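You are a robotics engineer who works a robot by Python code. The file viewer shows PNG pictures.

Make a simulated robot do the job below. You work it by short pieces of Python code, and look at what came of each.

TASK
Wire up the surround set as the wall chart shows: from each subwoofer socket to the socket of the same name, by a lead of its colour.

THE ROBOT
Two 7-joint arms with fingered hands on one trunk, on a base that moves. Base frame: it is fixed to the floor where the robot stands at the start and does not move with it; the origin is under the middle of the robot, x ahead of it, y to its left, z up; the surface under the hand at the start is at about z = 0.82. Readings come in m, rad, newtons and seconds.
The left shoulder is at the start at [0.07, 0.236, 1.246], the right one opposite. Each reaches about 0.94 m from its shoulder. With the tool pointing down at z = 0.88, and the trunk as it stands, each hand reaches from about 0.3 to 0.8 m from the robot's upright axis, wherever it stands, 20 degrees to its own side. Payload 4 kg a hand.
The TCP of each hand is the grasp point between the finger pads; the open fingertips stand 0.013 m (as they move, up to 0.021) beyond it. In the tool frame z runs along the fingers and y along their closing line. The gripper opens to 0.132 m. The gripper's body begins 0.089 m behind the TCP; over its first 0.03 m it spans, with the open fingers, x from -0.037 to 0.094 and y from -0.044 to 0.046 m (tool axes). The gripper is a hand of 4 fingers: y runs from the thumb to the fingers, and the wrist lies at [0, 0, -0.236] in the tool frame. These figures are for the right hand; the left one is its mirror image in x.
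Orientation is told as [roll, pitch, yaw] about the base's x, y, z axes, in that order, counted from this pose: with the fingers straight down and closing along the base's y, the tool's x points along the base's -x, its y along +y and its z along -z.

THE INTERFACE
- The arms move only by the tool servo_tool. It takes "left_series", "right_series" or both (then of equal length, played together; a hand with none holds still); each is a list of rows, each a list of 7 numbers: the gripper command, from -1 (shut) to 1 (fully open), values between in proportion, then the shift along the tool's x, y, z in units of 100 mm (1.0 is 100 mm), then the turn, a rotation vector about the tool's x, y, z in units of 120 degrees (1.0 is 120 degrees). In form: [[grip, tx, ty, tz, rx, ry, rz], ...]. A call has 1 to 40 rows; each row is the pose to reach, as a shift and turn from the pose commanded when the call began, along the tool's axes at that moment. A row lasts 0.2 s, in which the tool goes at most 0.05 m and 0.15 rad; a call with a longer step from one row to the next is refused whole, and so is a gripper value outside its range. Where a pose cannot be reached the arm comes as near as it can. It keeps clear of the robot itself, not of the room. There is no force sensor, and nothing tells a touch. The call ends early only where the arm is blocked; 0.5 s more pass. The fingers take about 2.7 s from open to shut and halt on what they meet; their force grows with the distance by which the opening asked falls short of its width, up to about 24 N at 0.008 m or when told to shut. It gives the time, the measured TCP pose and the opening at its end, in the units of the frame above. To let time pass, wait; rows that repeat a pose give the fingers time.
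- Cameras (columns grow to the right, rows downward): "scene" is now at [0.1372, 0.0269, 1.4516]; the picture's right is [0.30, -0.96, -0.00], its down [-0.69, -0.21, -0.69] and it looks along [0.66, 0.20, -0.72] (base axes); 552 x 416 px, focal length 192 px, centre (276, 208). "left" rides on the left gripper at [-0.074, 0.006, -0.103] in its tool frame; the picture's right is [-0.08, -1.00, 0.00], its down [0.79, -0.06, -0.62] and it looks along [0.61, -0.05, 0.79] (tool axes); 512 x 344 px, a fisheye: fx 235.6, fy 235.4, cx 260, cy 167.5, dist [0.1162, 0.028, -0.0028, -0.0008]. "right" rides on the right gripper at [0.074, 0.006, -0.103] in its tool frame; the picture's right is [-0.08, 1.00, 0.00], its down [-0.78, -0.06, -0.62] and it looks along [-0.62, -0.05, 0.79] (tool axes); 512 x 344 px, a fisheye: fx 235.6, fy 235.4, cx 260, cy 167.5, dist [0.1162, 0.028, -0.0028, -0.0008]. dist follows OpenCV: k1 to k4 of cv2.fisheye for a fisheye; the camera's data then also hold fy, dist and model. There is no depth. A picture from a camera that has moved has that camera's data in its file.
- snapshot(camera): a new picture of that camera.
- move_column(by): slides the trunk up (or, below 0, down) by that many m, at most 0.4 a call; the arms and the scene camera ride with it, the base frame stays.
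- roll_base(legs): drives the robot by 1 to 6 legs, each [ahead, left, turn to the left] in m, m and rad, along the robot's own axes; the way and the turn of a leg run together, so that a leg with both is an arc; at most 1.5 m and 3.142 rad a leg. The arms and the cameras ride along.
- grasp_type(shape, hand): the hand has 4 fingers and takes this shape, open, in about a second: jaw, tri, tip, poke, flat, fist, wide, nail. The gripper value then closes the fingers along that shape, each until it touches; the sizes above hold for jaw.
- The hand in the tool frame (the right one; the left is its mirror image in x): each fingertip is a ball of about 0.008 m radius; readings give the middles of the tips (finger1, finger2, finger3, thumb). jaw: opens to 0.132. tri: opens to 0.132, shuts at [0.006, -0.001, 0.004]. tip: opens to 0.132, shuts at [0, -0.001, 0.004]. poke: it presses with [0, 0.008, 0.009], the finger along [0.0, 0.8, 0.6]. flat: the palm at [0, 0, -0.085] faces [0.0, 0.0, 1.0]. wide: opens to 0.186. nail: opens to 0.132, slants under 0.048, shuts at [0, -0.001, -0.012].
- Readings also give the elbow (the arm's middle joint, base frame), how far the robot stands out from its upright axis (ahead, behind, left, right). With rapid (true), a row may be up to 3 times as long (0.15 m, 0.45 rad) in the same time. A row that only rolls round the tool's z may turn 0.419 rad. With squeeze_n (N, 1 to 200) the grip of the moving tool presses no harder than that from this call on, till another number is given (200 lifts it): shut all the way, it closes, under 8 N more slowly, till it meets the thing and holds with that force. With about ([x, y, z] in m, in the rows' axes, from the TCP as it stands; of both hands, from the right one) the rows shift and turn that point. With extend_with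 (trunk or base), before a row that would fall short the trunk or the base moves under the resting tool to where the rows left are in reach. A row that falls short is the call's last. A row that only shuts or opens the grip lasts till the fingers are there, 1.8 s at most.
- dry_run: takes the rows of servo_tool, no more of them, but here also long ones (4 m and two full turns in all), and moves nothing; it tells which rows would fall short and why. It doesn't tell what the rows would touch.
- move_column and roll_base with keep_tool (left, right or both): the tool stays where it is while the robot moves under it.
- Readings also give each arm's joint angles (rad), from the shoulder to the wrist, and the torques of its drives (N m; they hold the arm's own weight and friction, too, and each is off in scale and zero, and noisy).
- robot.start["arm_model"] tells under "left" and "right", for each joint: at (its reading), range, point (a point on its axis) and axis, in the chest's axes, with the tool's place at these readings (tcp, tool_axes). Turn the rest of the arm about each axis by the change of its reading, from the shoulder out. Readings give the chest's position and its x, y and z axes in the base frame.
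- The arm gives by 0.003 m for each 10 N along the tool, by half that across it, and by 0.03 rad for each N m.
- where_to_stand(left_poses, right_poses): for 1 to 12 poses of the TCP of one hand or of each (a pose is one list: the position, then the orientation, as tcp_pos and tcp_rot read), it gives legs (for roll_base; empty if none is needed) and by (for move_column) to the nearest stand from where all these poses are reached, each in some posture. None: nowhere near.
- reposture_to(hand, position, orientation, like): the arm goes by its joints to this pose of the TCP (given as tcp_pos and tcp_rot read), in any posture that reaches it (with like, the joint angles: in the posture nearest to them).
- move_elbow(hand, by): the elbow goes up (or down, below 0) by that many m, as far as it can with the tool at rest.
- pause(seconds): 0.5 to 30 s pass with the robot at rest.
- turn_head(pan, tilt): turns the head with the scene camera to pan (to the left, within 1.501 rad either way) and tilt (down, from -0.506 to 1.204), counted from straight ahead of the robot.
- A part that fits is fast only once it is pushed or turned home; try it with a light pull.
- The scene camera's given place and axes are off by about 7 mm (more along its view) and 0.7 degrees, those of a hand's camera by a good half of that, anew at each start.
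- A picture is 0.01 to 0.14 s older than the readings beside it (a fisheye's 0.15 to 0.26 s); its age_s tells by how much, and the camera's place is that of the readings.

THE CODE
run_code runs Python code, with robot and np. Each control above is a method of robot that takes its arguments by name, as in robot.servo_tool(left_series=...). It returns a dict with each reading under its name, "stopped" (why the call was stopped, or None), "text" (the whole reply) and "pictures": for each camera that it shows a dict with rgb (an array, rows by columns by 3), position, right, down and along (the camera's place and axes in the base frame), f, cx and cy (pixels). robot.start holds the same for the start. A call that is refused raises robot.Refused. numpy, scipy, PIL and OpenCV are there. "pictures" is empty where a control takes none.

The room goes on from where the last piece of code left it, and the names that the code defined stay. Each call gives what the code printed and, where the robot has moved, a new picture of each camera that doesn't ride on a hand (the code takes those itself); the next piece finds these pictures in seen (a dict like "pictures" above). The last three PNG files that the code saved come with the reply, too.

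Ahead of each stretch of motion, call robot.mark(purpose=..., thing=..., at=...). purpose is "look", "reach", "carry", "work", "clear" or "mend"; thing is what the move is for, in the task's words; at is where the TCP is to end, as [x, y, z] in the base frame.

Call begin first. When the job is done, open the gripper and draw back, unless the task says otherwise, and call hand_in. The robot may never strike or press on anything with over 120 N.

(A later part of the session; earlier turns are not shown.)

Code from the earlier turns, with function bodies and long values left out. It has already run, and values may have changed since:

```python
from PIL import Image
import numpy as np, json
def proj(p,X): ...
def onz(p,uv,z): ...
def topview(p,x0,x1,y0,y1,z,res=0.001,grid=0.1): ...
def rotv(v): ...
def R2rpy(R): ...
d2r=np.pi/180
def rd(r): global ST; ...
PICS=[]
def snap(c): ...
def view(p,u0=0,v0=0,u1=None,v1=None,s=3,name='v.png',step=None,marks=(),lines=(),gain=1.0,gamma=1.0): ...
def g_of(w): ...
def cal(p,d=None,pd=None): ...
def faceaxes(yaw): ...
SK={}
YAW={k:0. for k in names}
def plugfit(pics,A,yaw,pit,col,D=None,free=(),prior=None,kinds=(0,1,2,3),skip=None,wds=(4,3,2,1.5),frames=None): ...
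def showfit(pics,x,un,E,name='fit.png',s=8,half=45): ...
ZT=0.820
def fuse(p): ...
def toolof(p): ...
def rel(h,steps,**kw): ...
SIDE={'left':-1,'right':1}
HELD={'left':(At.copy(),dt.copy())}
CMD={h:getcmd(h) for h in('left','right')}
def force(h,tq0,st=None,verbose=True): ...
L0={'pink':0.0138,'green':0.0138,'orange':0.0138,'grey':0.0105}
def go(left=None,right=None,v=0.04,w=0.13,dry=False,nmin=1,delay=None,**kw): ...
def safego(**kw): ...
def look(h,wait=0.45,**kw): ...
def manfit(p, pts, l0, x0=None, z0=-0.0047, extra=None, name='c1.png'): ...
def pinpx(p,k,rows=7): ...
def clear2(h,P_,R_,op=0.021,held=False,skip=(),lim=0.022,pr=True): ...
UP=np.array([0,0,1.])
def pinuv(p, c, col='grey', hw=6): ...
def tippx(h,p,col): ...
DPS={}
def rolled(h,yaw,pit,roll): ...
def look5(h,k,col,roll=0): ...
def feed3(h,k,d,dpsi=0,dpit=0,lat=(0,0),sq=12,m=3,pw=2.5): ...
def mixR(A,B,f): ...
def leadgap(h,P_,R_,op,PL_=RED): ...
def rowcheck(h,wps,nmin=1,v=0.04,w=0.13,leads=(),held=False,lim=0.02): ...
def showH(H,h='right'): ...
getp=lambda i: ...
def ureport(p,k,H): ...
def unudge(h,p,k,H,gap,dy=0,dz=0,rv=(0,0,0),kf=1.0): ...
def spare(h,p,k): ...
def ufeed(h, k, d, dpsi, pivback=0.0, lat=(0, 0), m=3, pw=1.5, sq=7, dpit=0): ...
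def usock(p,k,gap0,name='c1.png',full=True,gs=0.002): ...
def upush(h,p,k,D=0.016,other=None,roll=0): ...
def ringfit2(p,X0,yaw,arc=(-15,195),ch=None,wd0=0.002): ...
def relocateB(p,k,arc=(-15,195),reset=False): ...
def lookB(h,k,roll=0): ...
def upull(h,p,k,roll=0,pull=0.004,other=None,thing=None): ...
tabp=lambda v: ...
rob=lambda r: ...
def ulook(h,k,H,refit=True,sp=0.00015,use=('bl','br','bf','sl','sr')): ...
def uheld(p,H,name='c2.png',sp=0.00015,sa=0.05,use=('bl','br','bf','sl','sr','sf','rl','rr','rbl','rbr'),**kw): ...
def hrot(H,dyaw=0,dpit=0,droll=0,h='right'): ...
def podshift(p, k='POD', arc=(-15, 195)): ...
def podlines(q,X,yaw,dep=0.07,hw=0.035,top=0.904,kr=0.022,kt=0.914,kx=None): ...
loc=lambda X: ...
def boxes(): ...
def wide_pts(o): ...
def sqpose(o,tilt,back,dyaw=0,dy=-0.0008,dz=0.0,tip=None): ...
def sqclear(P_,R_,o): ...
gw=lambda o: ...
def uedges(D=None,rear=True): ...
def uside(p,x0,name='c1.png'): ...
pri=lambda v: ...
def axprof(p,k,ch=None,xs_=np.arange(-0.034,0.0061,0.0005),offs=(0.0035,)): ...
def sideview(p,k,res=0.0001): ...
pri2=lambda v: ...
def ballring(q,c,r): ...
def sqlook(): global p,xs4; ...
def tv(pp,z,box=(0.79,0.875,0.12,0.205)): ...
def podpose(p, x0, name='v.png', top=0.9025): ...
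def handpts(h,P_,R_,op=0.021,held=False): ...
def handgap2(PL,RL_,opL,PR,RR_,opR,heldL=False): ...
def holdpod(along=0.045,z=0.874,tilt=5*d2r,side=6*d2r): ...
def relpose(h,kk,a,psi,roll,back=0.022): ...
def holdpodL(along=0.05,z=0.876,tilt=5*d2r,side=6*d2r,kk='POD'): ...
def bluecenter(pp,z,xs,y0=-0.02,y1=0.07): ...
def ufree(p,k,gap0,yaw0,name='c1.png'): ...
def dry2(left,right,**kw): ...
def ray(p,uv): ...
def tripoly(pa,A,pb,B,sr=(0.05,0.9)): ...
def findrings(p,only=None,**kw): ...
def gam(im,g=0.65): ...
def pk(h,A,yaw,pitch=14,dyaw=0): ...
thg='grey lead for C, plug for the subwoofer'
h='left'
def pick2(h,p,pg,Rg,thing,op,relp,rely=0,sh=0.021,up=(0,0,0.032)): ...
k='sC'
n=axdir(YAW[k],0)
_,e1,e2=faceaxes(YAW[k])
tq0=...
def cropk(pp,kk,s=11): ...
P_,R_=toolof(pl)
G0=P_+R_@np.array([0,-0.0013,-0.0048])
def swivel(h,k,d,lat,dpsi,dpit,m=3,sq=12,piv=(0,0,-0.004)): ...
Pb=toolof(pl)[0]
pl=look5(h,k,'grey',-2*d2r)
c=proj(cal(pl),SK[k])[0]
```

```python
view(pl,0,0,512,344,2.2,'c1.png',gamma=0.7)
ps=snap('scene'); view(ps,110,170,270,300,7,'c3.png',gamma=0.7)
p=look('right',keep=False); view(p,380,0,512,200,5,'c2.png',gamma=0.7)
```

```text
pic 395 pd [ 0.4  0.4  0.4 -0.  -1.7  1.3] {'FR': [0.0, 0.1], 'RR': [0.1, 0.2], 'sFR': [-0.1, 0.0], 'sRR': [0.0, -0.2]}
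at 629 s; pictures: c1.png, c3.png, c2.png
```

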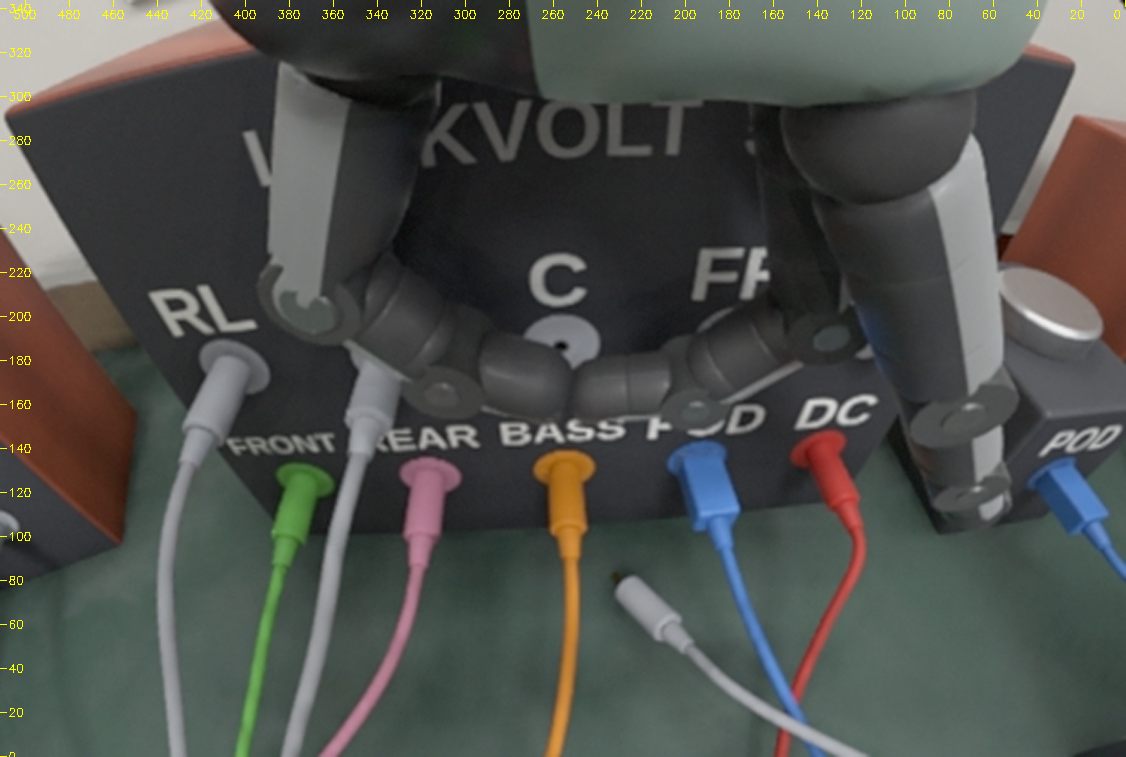

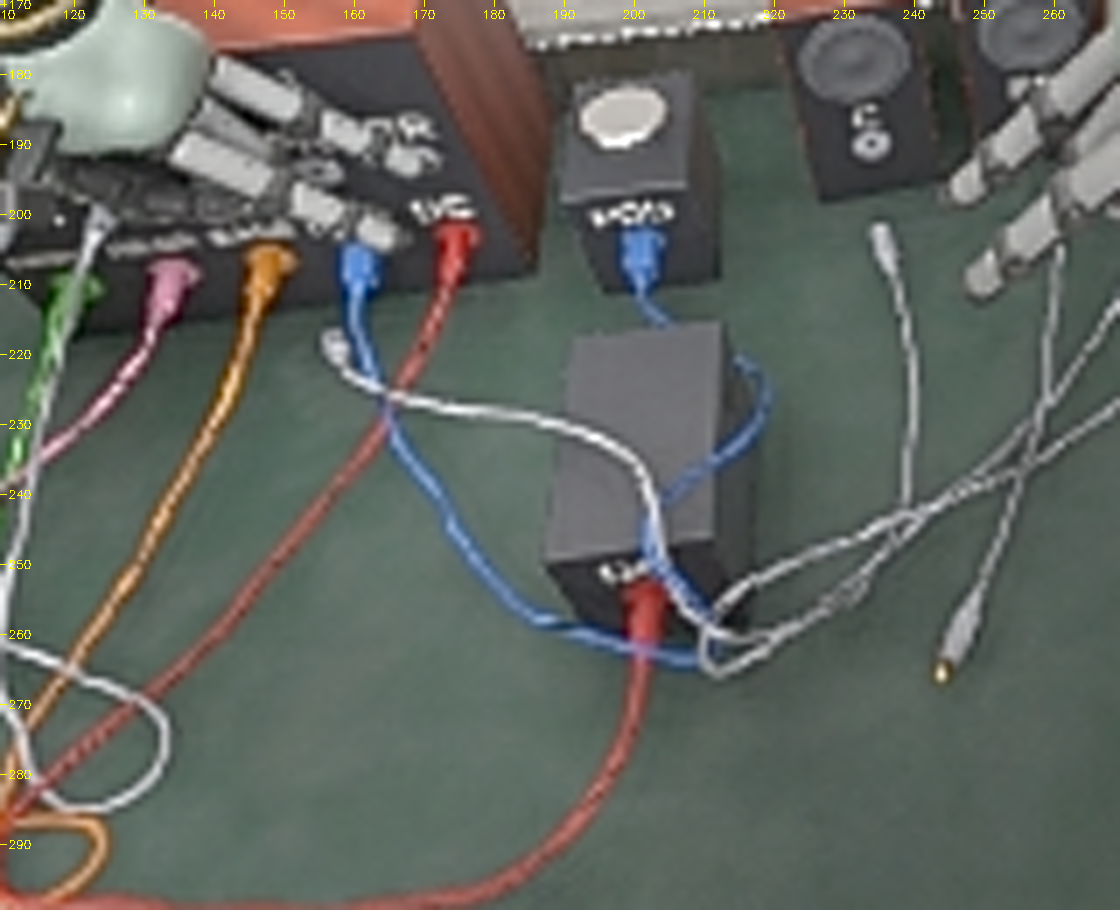

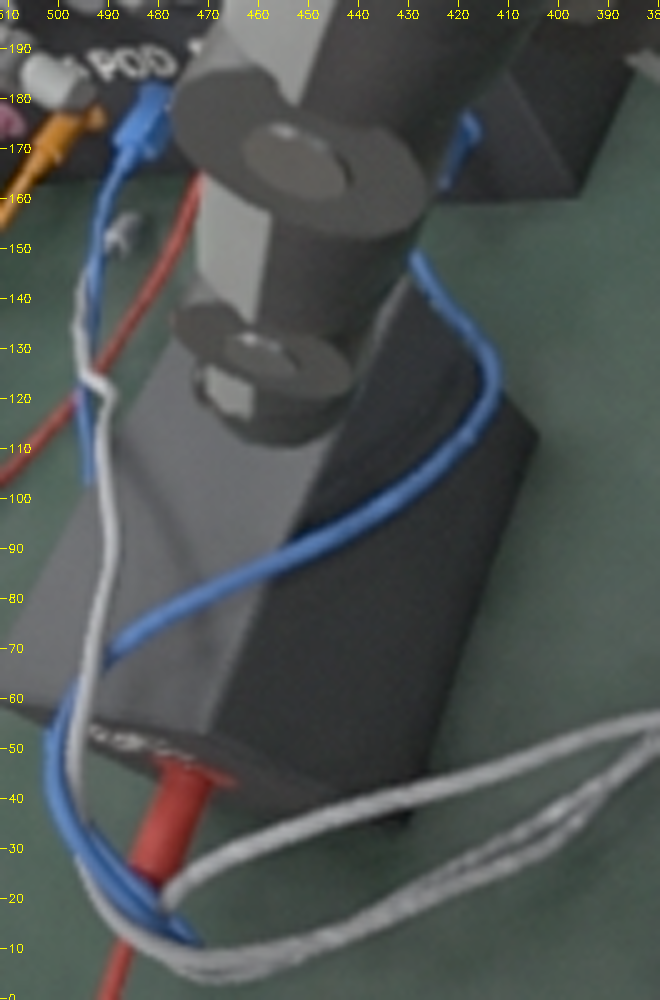

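```python
view(pl,100,0,280,110,6,'c3.png',gamma=0.8)
A0=onz(cal(pl),(228,79),0.826); print(A0)
x,un,E=plugfit([pl],A0,40*d2r,-15*d2r,'grey',D=DPS['grey'],kinds=(0,1,2,3,4,5),prior=lambda x:[(x[2]+min(-0.0059*np.cos(x[4]),0.0102*np.sin(x[4])-0.0016)-ZT)/0.0004]); showfit([pl],x,un,E,'c1.png',10,36); xf=x.copy()
ps=PICS[394]
GL=tripoly(pl,[(198,50),(185,38),(170,27),(150,17),(130,7),(118,1)],ps,[(157,218),(159,222),(163,225),(170,227),(180,228),(190,230),(197,233),(201,238)],sr=(0.05,0.4)); print(GL.round(3))
```

```text
[0.84315902 0.34133237 0.826     ]
fit A [0.8392 0.3394 0.8269] yaw 23.6 pit -32.9 {} n 76 med 0.2 out 3 sd [0.21 0.09 0.41] [0.3 0.4]
[[0.811 0.324 0.84  0.012]
 [0.8   0.317 0.846 0.033]
 [0.795 0.3   0.821 0.018]
 [0.78  0.304 0.866 0.014]
 [0.771 0.298 0.878 0.021]
 [0.766 0.295 0.884 0.013]]
at 629 s; pictures: c3.png, c1.png
```

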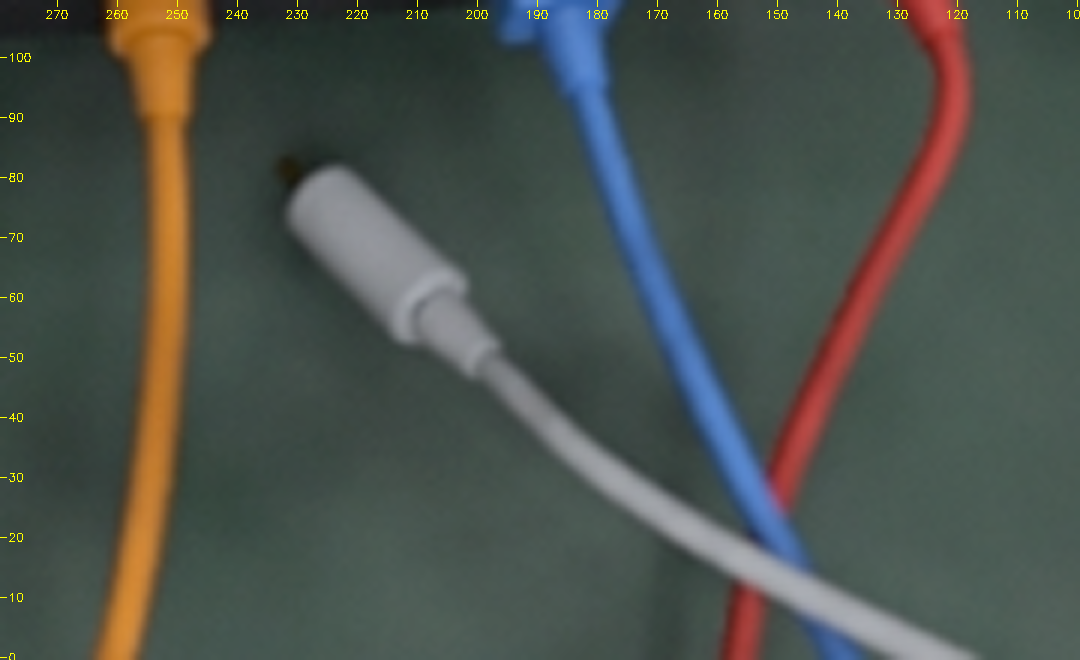

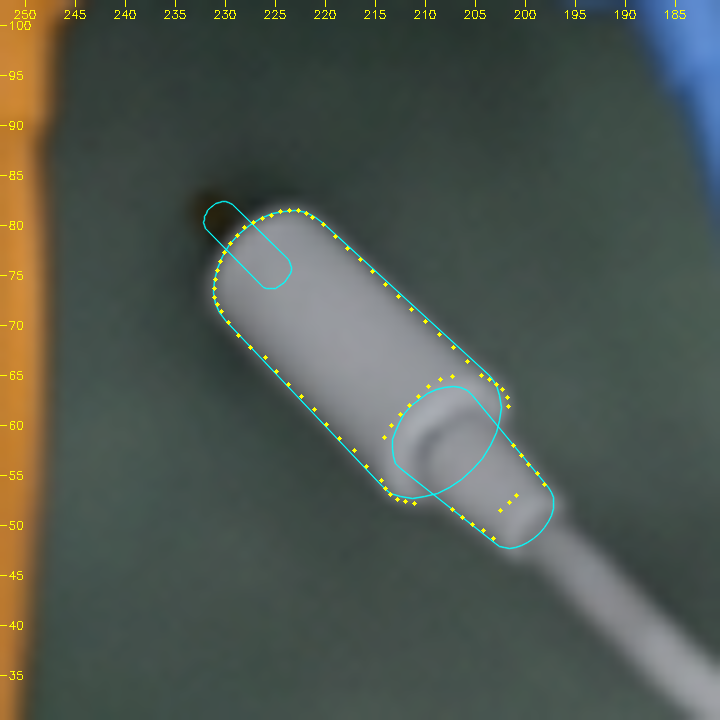

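```python
ps=snap('scene'); pl=snap('left')
view(ps,s=2,name='v.png',gamma=0.8); view(pl,s=2,name='c1.png',gamma=0.7)
Image.fromarray(gam(topview(cal(ps),0.42,1.03,-0.3,0.55,ZT+0.003,0.0007,0.05),0.8)).save('c2.png')
print({k:v for k,v in ST.items() if k not in('pictures','text')})
```

```text
{'stopped': None, 'time': 628.8, 'left_tcp_pos': [0.8513, 0.36, 0.9223], 'left_tcp_rot': [-0.039, 0.117, 3.008], 'left_opening': 0.0, 'left_shape': 'nail', 'left_fingertips': [[-0.0229, 0.0987, -0.0089], [0.0004, 0.0063, -0.0101], [0.0238, 0.1018, -0.0111], [-0.0002, -0.0086, -0.012]], 'left_joint angles': [1.848, 0.674, -2.201, 1.063, -1.168, 0.328, 0.386], 'left_joint torques': [30.37, -1.3, 6.45, -3.4, 0.43, -0.07, -0.11], 'left_elbow': [0.5302, 0.3987, 1.2981], 'right_tcp_pos': [0.6424, -0.1285, 1.0372], 'right_tcp_rot': [0.0, -0.087, 0.021], 'right_opening': 0.0192, 'right_shape': 'nail', 'right_fingertips': [[0.0227, 0.1017, -0.0118], [-0.0002, 0.0179, -0.011], [-0.0229, 0.1027, -0.012], [-0.0006, -0.0202, -0.0131]], 'right_joint angles': [2.154, 0.384, -1.967, 1.859, -1.236, 0.379, 1.33], 'right_joint torques': [18.39, -1.16, 9.15, -2.64, -0.18, 0.31, 0.25], 'right_elbow': [0.4545, -0.3653, 1.4054], "left joints allow a turn about the tool's z of": [3.491, -2.793], 'trunk travel left (down, up)': [-0.715, 0.225], 'robot x, y, heading': [0.1381, 0.0039, -0.096], 'stands out': [0.705, 0.288, 0.514, 0.409], 'chest position': [0.1424, 0.0045, 1.2351], 'chest axes': [[0.9951, -0.0988, -0.0041], [0.0988, 0.9951, -0.001], [0.0042, 0.0006, 1.0]], 'head pan, tilt': [-0.098, 0.85]}
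at 629 s; pictures: v.png, c1.png, c2.png
```

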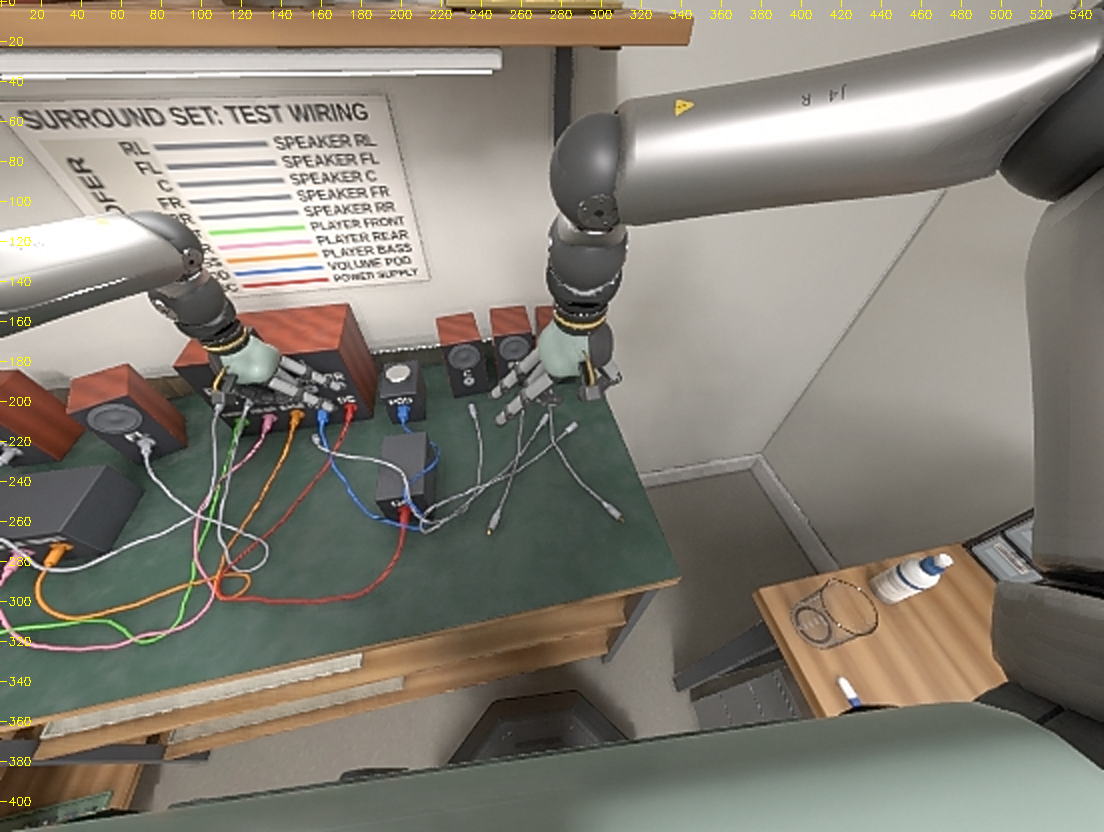

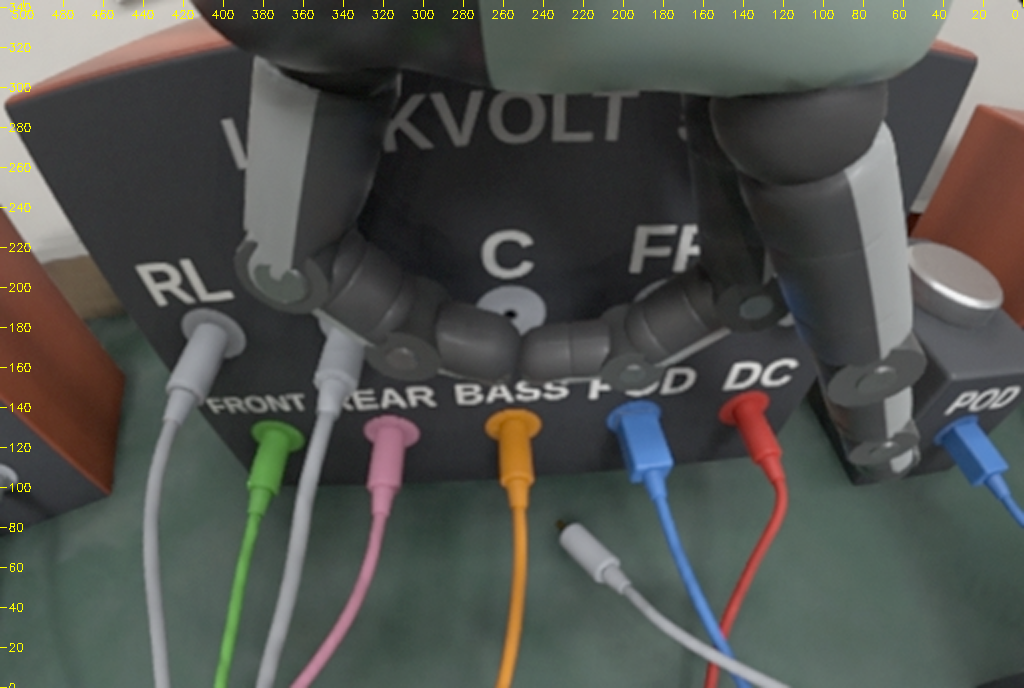

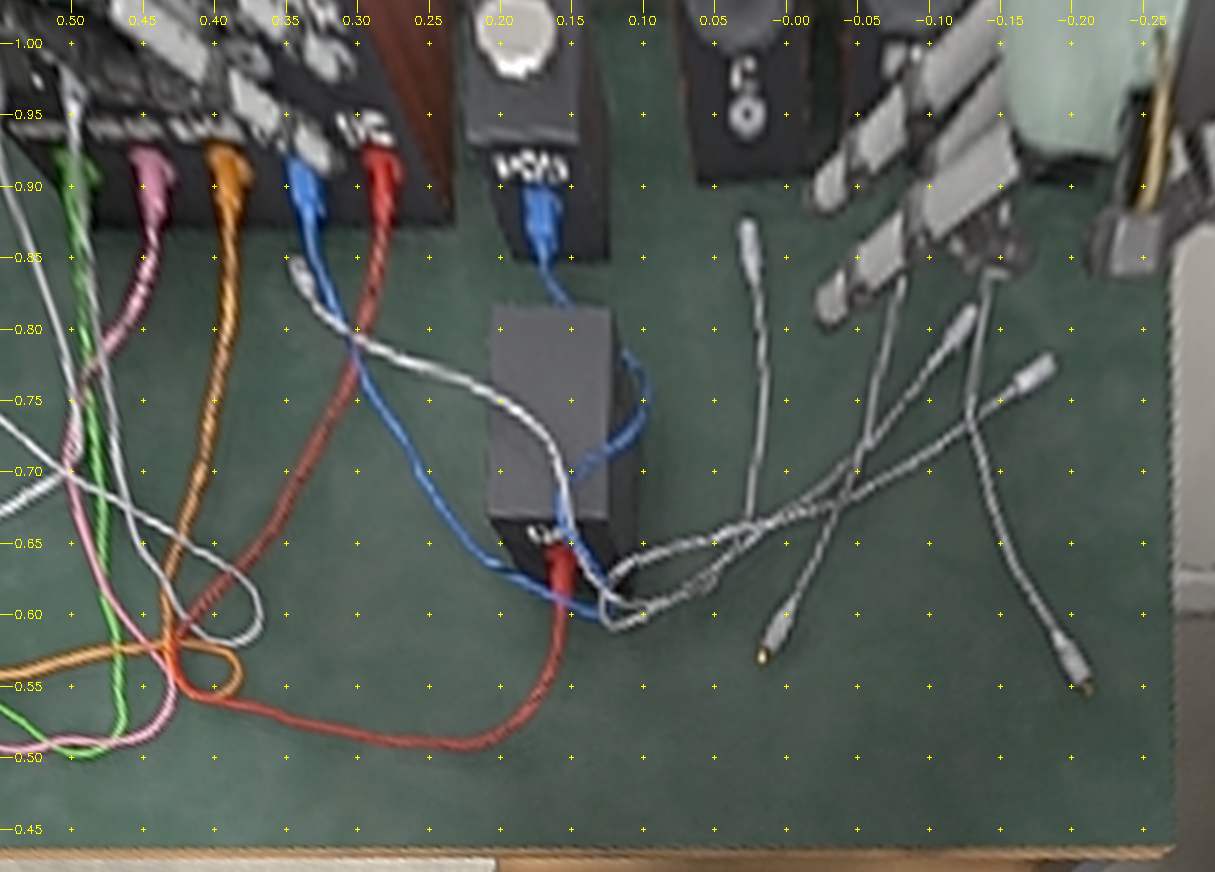

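```python
pr=look('right',keep=False)
view(pr,s=2,name='c1.png',gamma=0.7)
ps=fuse(snap('scene'))
view(ps,150,195,270,285,s=9,name='v.png',gamma=0.75)
c=proj(cal(pr),[0.61,0.12,0.85])[0]; print(c)
view(pr,c[0]-70,c[1]-50,c[0]+70,c[1]+70,s=7,name='c2.png',gamma=0.7)
```

```text
pic 398 pd [ 0.5  0.5  0.4 -0.  -1.7  1.3] {'FR': [-0.0, 0.1], 'RR': [0.2, 0.2], 'sFR': [-0.1, -0.0], 'sRR': [0.1, -0.2]}
[453.52032821  34.53663199]
at 629 s; pictures: c1.png, v.png, c2.png
```

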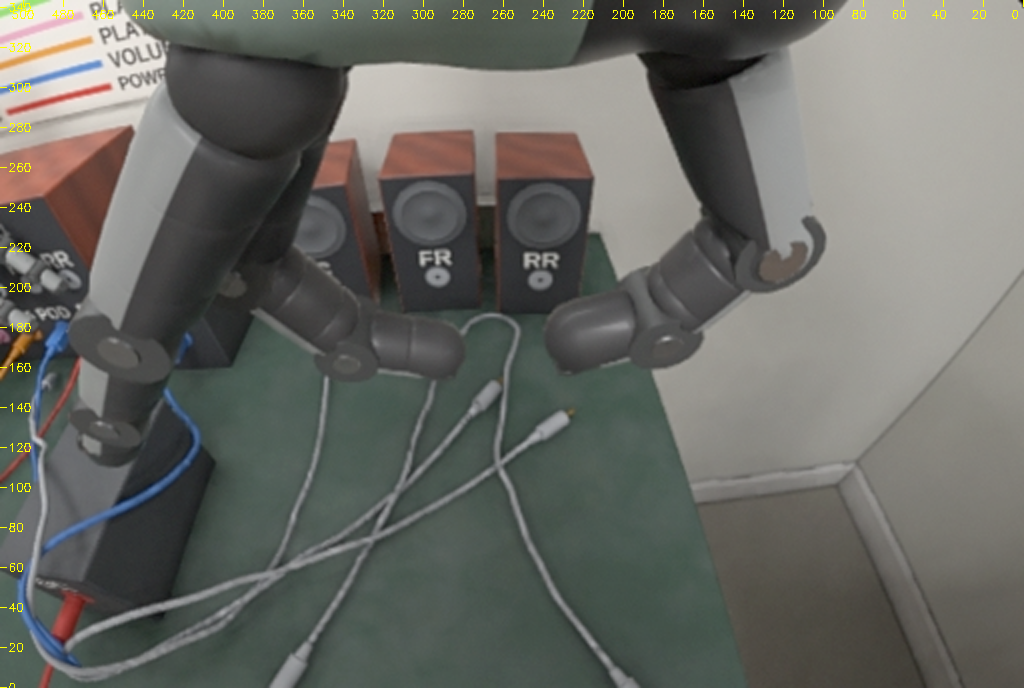

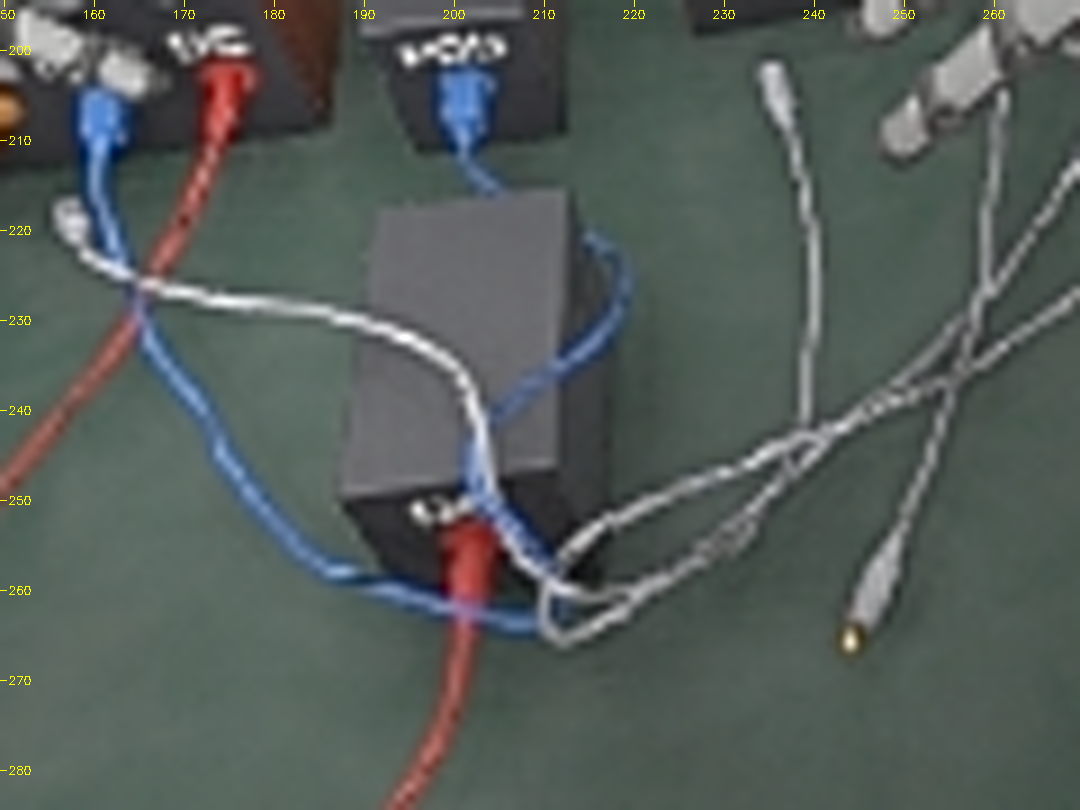

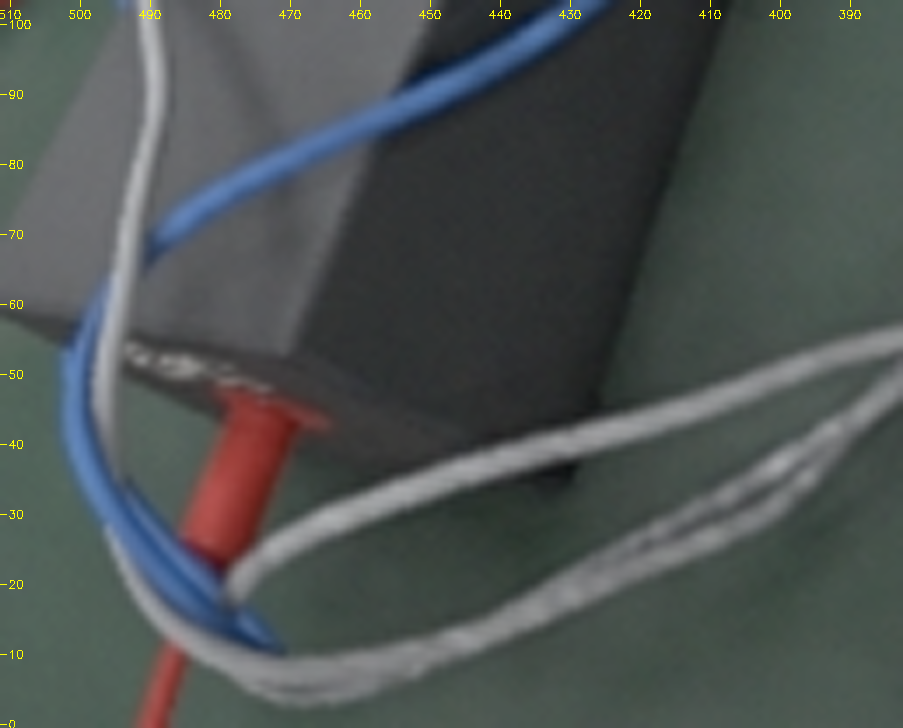

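```python
print(cal(pr)['position'],cal(ps)['position'])
# g3 in right view / scene view
A=[(491,100),(489.5,90),(492,68),(496,48),(495,27),(490,17),(480,10),(468,8),(450,10),(430,18),(410,30),(392,42)]
B=[(158,222),(165,226),(180,228),(192,230.5),(200,234),(202.5,241),(204,249),(207,256),(211,260),(216,261),(222,259),(230,254),(238,246),(239.5,235),(239,220)]
print('g3');print(tripoly(pr,A,ps,B).round(3))
A=[(425,103),(445,93),(465,83),(485,73),(497,62),(501,50),(498,37),(492,26),(484,17),(473,11)]
B=[(214,220),(218,224),(219,228),(215,233),(208,238),(203,243),(202,247),(205,252),(210,256),(212,260),(211,263)]
print('blue up');print(tripoly(pr,A,ps,B).round(3))
A=[(384,55),(410,46),(440,37),(465,29),(476,22),(479,17)]
B=[(250,239),(240,243),(228,248),(218,252),(213,255),(210,260),(210,263)]
print('g4r');print(tripoly(pr,A,ps,B).round(3))
A=[(484,12),(475,6),(466,5),(450,9),(430,17),(410,27),(398,34),(388,46)]
B=[(210,260),(210,263),(212,265.5),(217,263),(224,258),(232,254),(238,246),(250,237)]
print('g4l');print(tripoly(pr,A,ps,B).round(3))
view(pr,455,0,512,60,s=16,name='c2.png',gamma=0.7)
view(ps,195,235,228,272,s=26,name='v.png',gamma=0.75)
print(SK['DC'],YAW['DC'])
```

```text
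[ 0.55563777 -0.12287277  1.13655048] [ 0.27284529 -0.02194831  1.43774242]
g3
[[0.665 0.149 0.921 0.116]
 [0.651 0.136 0.923 0.125]
 [0.592 0.006 1.025 0.101]
 [0.605 0.125 0.917 0.089]
 [0.585 0.118 0.911 0.162]
 [0.576 0.113 0.905 0.076]
 [0.572 0.106 0.895 0.075]
 [0.573 0.098 0.886 0.108]
 [0.579 0.082 0.878 0.026]
 [0.585 0.03  0.919 0.038]
 [0.608 0.049 0.86  0.027]
 [0.633 0.051 0.821 0.077]]
blue up
[[0.698 0.093 0.874 0.025]
 [0.668 0.094 0.901 0.026]
 [0.648 0.104 0.915 0.027]
 [0.63  0.114 0.926 0.052]
 [0.618 0.127 0.924 0.076]
 [0.605 0.128 0.921 0.035]
 [0.593 0.122 0.916 0.111]
 [0.584 0.113 0.912 0.074]
 [0.578 0.107 0.902 0.009]
 [0.576 0.11  0.881 0.042]]
g4r
[[0.644 0.03  0.846 0.039]
 [0.626 0.051 0.865 0.012]
 [0.609 0.077 0.881 0.014]
 [0.596 0.104 0.884 0.018]
 [0.583 0.086 0.916 0.007]
 [0.579 0.108 0.895 0.049]]
g4l
[[0.573 0.111 0.896 0.114]
 [0.57  0.113 0.878 0.023]
 [0.572 0.113 0.864 0.058]
 [0.579 0.093 0.864 0.015]
 [0.59  0.066 0.868 0.005]
 [0.608 0.058 0.844 0.015]
 [0.619 0.049 0.835 0.025]
 [0.631 0.03  0.852 0.003]]
[0.61864173 0.14452297 0.86415201] -0.04537856055185257
at 629 s; pictures: c2.png, v.png
```

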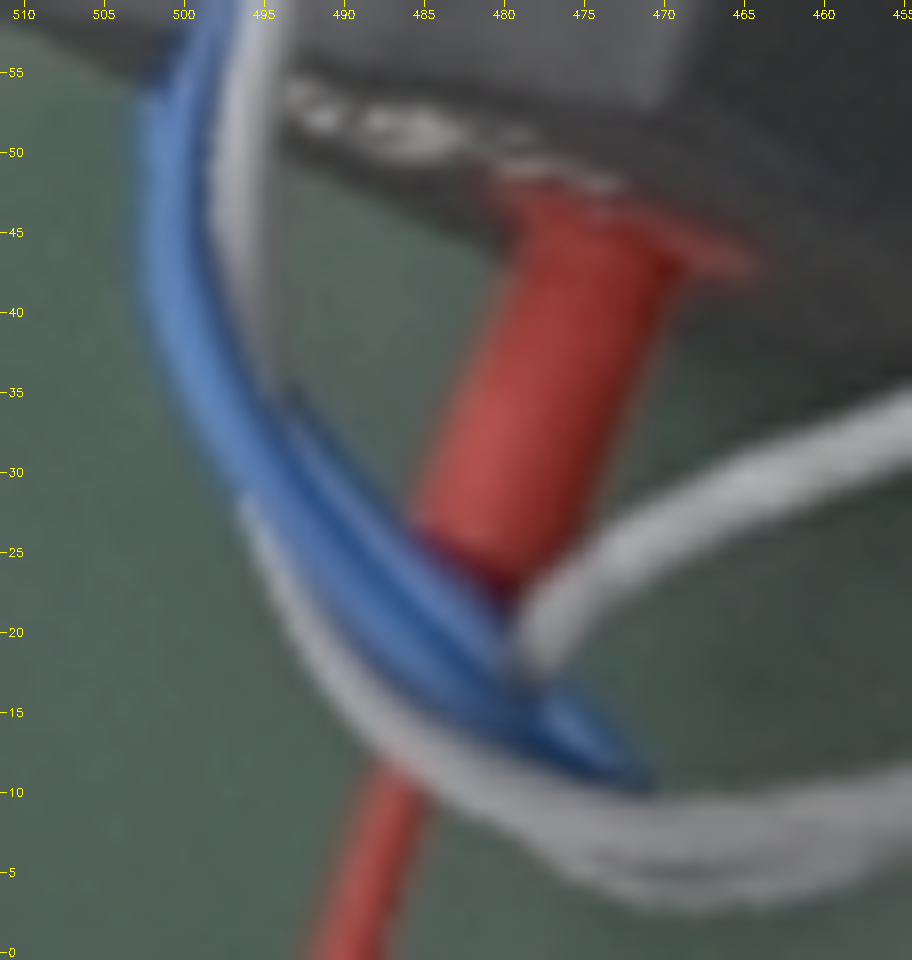

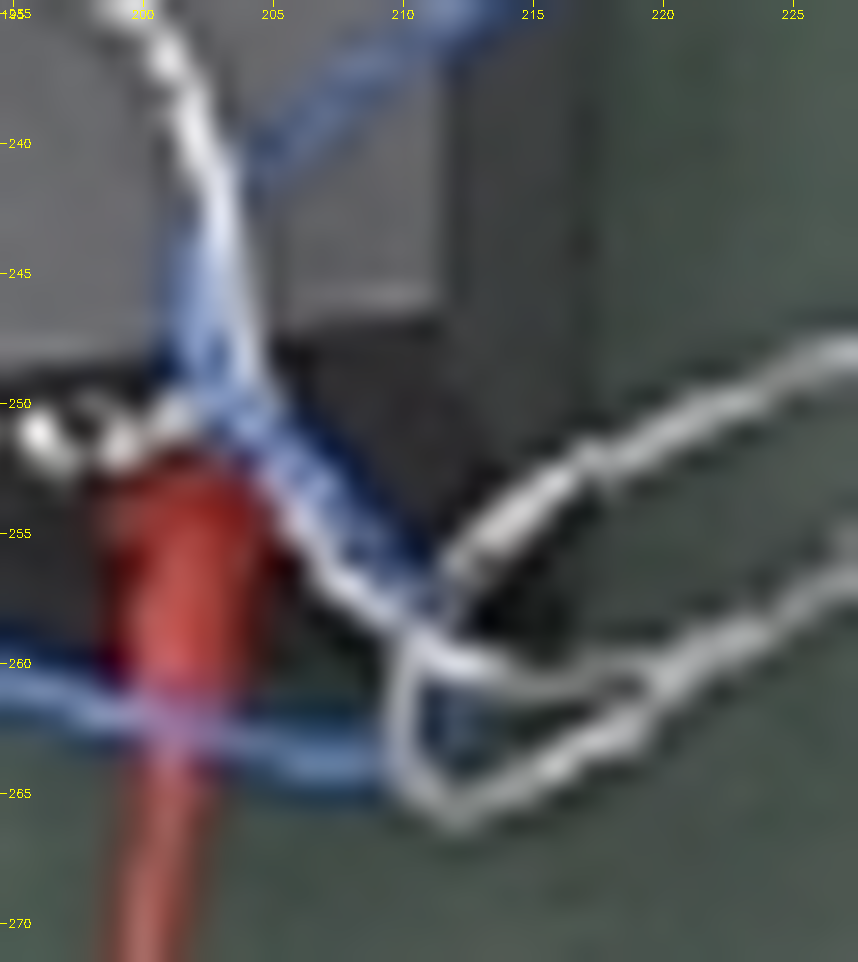

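```python
view(pr,465,70,512,190,s=8,name='c2.png',gamma=0.7,step=10)
view(ps,148,205,212,250,s=15,name='v.png',gamma=0.75)
pl=look('left',keep=False)
view(pl,90,0,280,150,s=5,name='c1.png',gamma=0.7,step=10)
print(xf, CMD['left'][0], R2rpy(CMD['left'][1]))
```

```text
pic 400 pd [-1.8 -0.2  0.1  0.   0.9 -0.5] {'sBASS': [-0.1, -0.0], 'sDC': [-0.2, -0.2], 'sFRONT': [0.0, -0.1], 'sREAR': [0.2, -0.0], 'sRL': [0.0, 0.1]}
[ 0.83918303  0.33935917  0.82689796  0.41265729 -0.57403401] [0.84777888 0.36083881 0.9221039 ] [-0.04036582  0.11819338  3.01112484]
at 629 s; pictures: c2.png, v.png, c1.png
```

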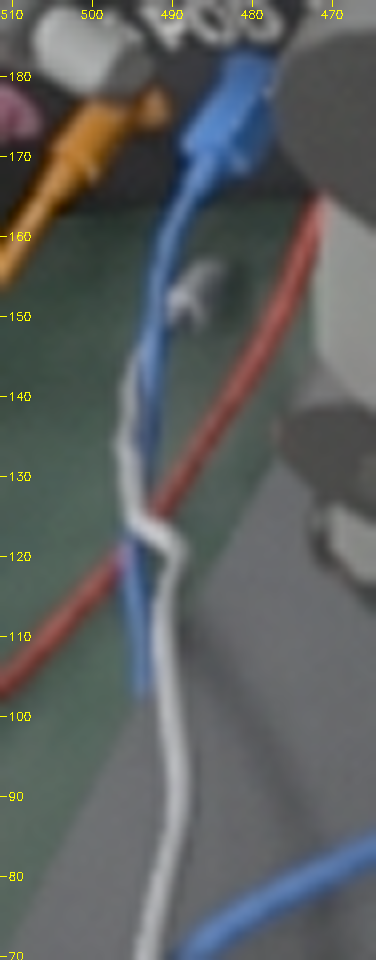

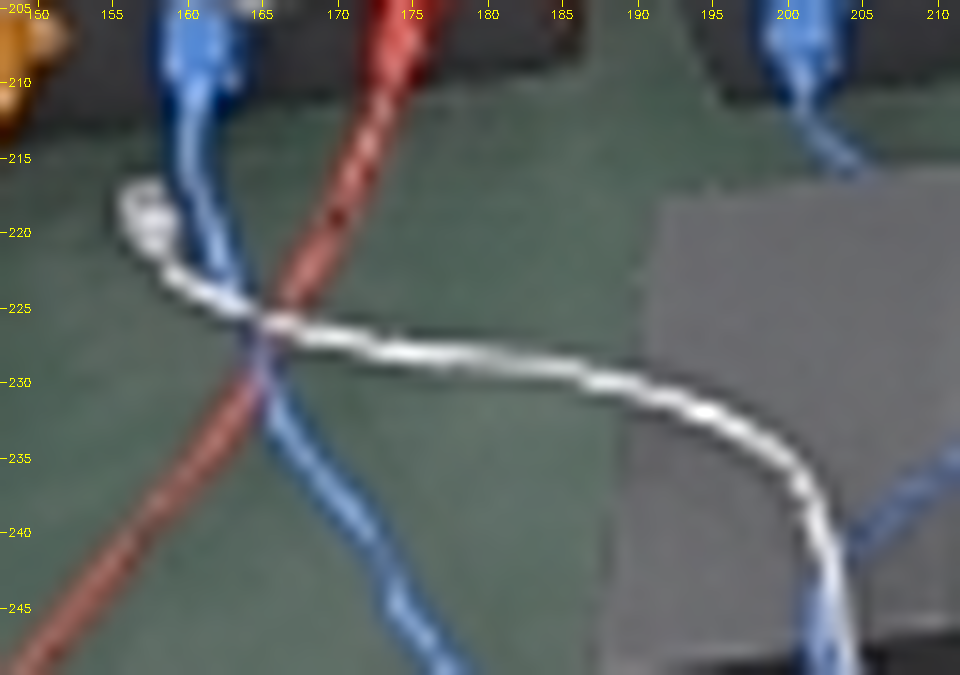

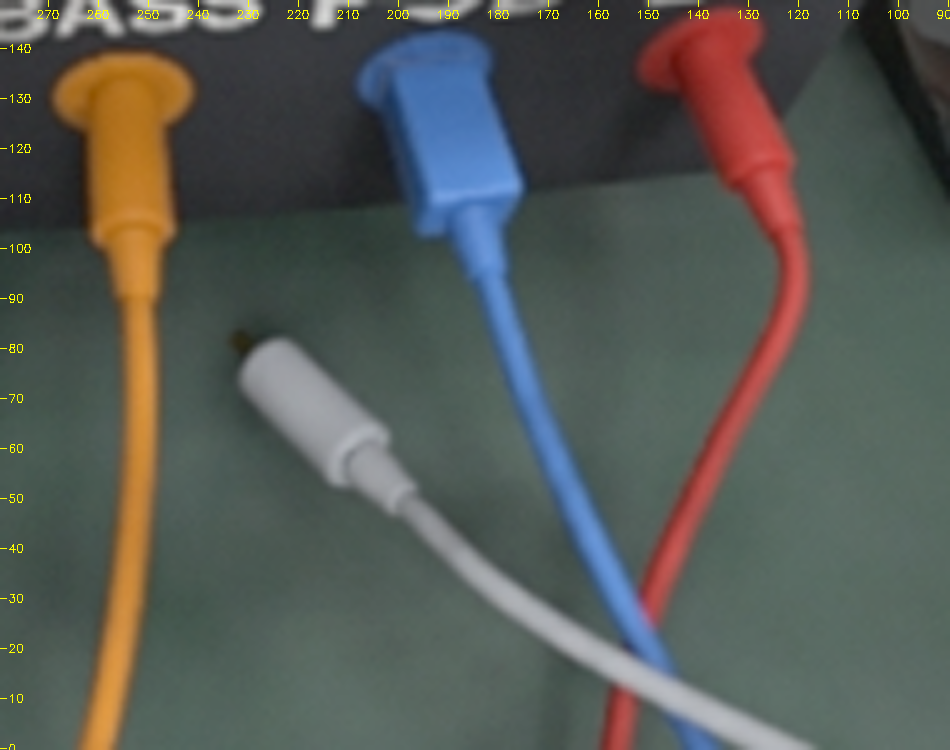

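```python
Bs=[(157,219),(159,222.5),(162,224.3),(166,226),(173,227.7),(180,228.4),(187,229.8),(194,232),(200,235),(202.5,241),(204,249)]
Ar=[(490,149),(494,144),(495.5,139),(496,133),(495.3,127),(494,124),(491,122.5),(489.5,120),(491,114),(491,106),(489.7,97),(489.3,90),(491,80),(493,70)]
Al=[(199,50),(190,40),(180,31),(168,23),(155,15.5),(140,7.5),(125,1)]
print('L-S');print(tripoly(pl,Al,ps,Bs).round(3))
print('L-R');print(tripoly(pl,Al,pr,Ar).round(3))
print('S-R');print(tripoly(ps,Bs,pr,Ar,sr=(0.5,1.0)).round(3))
Blue_s=[(160,212),(160.5,217),(162,222),(165,228),(168,234),(172,239),(175,246),(179,252),(185,257.5),(192,260),(201,262),(209,263.5)]
print('blue');print(tripoly(pl,[(181,94),(175,76),(168,58),(160,39),(151,22),(140,2)],ps,Blue_s).round(3))
print('blue R');print(tripoly(pr,[(489,163),(492,155),(493,144),(493,133),(495,118),(493.5,104)],ps,Blue_s).round(3))
Red_s=[(174,212),(171,217),(167,224),(163,231),(158,238),(150,249),(140,260),(130,271),(120,281)]
print('red');print(tripoly(pl,[(122,102),(121,92),(127,76),(136,58),(145,38),(153,16),(156,2)],ps,Red_s).round(3))
print('red R');print(tripoly(pr,[(472,164),(476,152),(483,140),(492,127),(500,116),(510,104)],ps,Red_s).round(3))
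```

```text
L-S
[[0.811 0.325 0.842 0.045]
 [0.803 0.32  0.843 0.031]
 [0.796 0.313 0.839 0.018]
 [0.789 0.306 0.841 0.073]
 [0.781 0.301 0.85  0.088]
 [0.774 0.296 0.859 0.034]
 [0.767 0.297 0.879 0.01 ]]
L-R
[[0.812 0.324 0.839 0.1  ]
 [0.803 0.32  0.842 0.135]
 [0.795 0.315 0.846 0.151]
 [0.788 0.309 0.849 0.151]
 [0.781 0.302 0.852 0.041]
 [0.774 0.295 0.856 0.089]
 [0.768 0.287 0.859 0.184]]
S-R
[[ 0.823  0.331  0.838  3.137]
 [ 0.797  0.317  0.845  0.054]
 [ 0.778  0.299  0.854  0.027]
 [ 0.759  0.278  0.863  0.125]
 [ 0.734  0.245  0.878  0.093]
 [ 0.719  0.217  0.887  0.031]
 [ 0.696  0.187  0.902  0.1  ]
 [ 0.673  0.159  0.915  0.137]
 [ 0.652  0.137  0.922  0.065]
 [ 0.628  0.128  0.922  0.182]
 [ 0.613  0.129  0.899 21.244]]
blue
[[0.835 0.311 0.865 0.522]
 [0.821 0.309 0.863 0.032]
 [0.809 0.307 0.86  0.063]
 [0.796 0.303 0.856 0.078]
 [0.785 0.299 0.853 0.037]
 [0.771 0.292 0.848 0.055]]
blue R
[[0.828 0.31  0.864 0.075]
 [0.81  0.307 0.861 0.047]
 [0.789 0.3   0.854 0.064]
 [0.767 0.29  0.848 0.043]
 [0.736 0.275 0.847 0.041]
 [0.711 0.258 0.843 0.125]]
red
[[0.837 0.26  0.862 2.283]
 [0.83  0.261 0.859 0.402]
 [0.82  0.268 0.854 0.047]
 [0.809 0.277 0.847 0.059]
 [0.797 0.285 0.84  0.07 ]
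 [0.783 0.294 0.835 0.09 ]
 [0.774 0.298 0.833 0.09 ]]
red R
[[0.823 0.257 0.869 0.914]
 [0.81  0.274 0.851 0.012]
 [0.79  0.288 0.839 0.045]
 [0.765 0.301 0.832 0.035]
 [0.746 0.317 0.824 0.047]
 [0.721 0.33  0.82  0.06 ]]
at 629 s; pictures: none, as the robot has not moved
```

```python
h='left'
G3=np.array([[0.811,0.324,0.84],[0.797,0.317,0.845],[0.778,0.299,0.854],[0.759,0.278,0.863],[0.734,0.245,0.878],[0.719,0.217,0.887],[0.696,0.187,0.904],[0.673,0.159,0.915],[0.652,0.137,0.922],[0.628,0.128,0.922],[0.6,0.123,0.915]])
BLU=np.array([[0.835,0.311,0.865],[0.81,0.307,0.861],[0.789,0.3,0.854],[0.767,0.29,0.848],[0.736,0.275,0.847],[0.711,0.258,0.843],[0.64,0.21,0.85],[0.6,0.17,0.868]])
RED2=np.array([[0.837,0.26,0.862],[0.82,0.268,0.854],[0.797,0.285,0.84],[0.774,0.298,0.833],[0.746,0.317,0.824],[0.721,0.33,0.823],[0.65,0.375,0.823]])
Cp=np.array([0.748,0.2635,0.8697])
for yaw,pit,ro in((52,5,12),(45,5,12),(58,5,12),(52,5,18)):
    Rg=rolled(h,yaw*d2r,pit*d2r,ro*d2r); pg=Cp-Rg@np.array([0,0,-0.0105])
    print(yaw,pit,ro,leadgap(h,pg,Rg,0.018,BLU),leadgap(h,pg,Rg,0.018,RED2)); clear2(h,pg,Rg,0.018,lim=0.035)
Rg=rolled(h,52*d2r,5*d2r,14*d2r); pg=Cp-Rg@np.array([0,0,-0.0105])
pre=pg-Rg[:,2]*0.04
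wps=[(np.array([0.815,0.345,0.935]),mixR(CMD[h][1],Rg,0.1),g_of(0.018)),(np.array([0.77,0.295,0.935]),mixR(CMD[h][1],Rg,0.65)),(pre,Rg)]
rowcheck(h,wps,leads=[G3,BLU],lim=0.03); go(left=wps,dry=True)
```

```text
52 5 12 (np.float64(8.7), 'th') (np.float64(40.4), 'f3')
clear POD f3 24 | plug POD f1 26 | sBASS f3 27
45 5 12 (np.float64(8.6), 'th') (np.float64(43.3), 'th')
clear POD f3 17 | plug POD f1 21 | DC f1DP6 28
58 5 12 (np.float64(8.9), 'th') (np.float64(33.6), 'f3')
clear POD f1 21 | sBASS f3 21 | plug POD f1 29 | plug sDC f3 30 | DC cam 34
52 5 18 (np.float64(6.7), 'th') (np.float64(43.7), 'th')
clear POD f3 27 | sBASS f3 29 | plug POD f1 35
left 10 rows {'sBASS': (16.0, 'f3P', 0), 'plug sFL': (23.0, 'thD', 0), 'lead0': (29.3, 'f2', 9), 'lead1': (47.9, 'th', 9)}
10 rows; every row is in reach
left
at 629 s; pictures: scene
```

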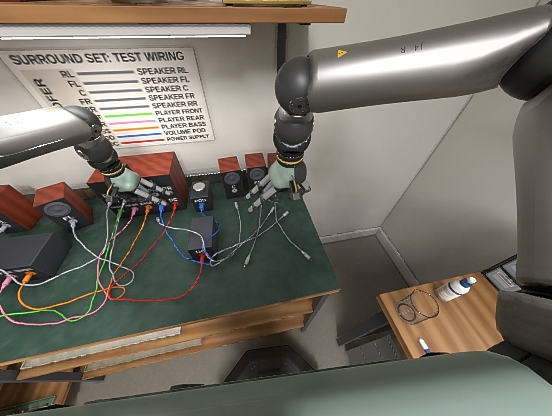

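```python
robot.mark(purpose='mend',thing=thg,at=[float(a) for a in pg])
safego(left=wps,squeeze_n=15)
p=look(h,keep=False); q=cal(p)
view(p,s=2,name='c1.png',gamma=0.75,marks=list(proj(q,G3[:6]))+[proj(q,Cp)[0]])
c=proj(q,Cp)[0]; print(c); view(p,c[0]-70,c[1]-60,c[0]+70,c[1]+80,s=7,name='c2.png',gamma=0.75,marks=list(proj(q,G3[:6]))+[proj(q,Cp)[0]])
```

```text
10 rows; every row is in reach
left
left 10 rows; err mm [-0.9 -0.2 -0.4] mrad [3. 3. 2.] open 0.017 tq [24.12, -1.43, 8.96, 0.51, 0.71, 0.05, -0.15] stopped None
pic 401 pd [ 0.2  0.2  1.5  1.  -1.2  0.1] {'sBASS': [-0.0, 0.1], 'sC': [-0.1, 0.1], 'sFRONT': [-0.0, -0.0], 'sREAR': [0.1, 0.1]}
[250.23628471 128.69868021]
at 631 s; pictures: scene, c1.png, c2.png
```

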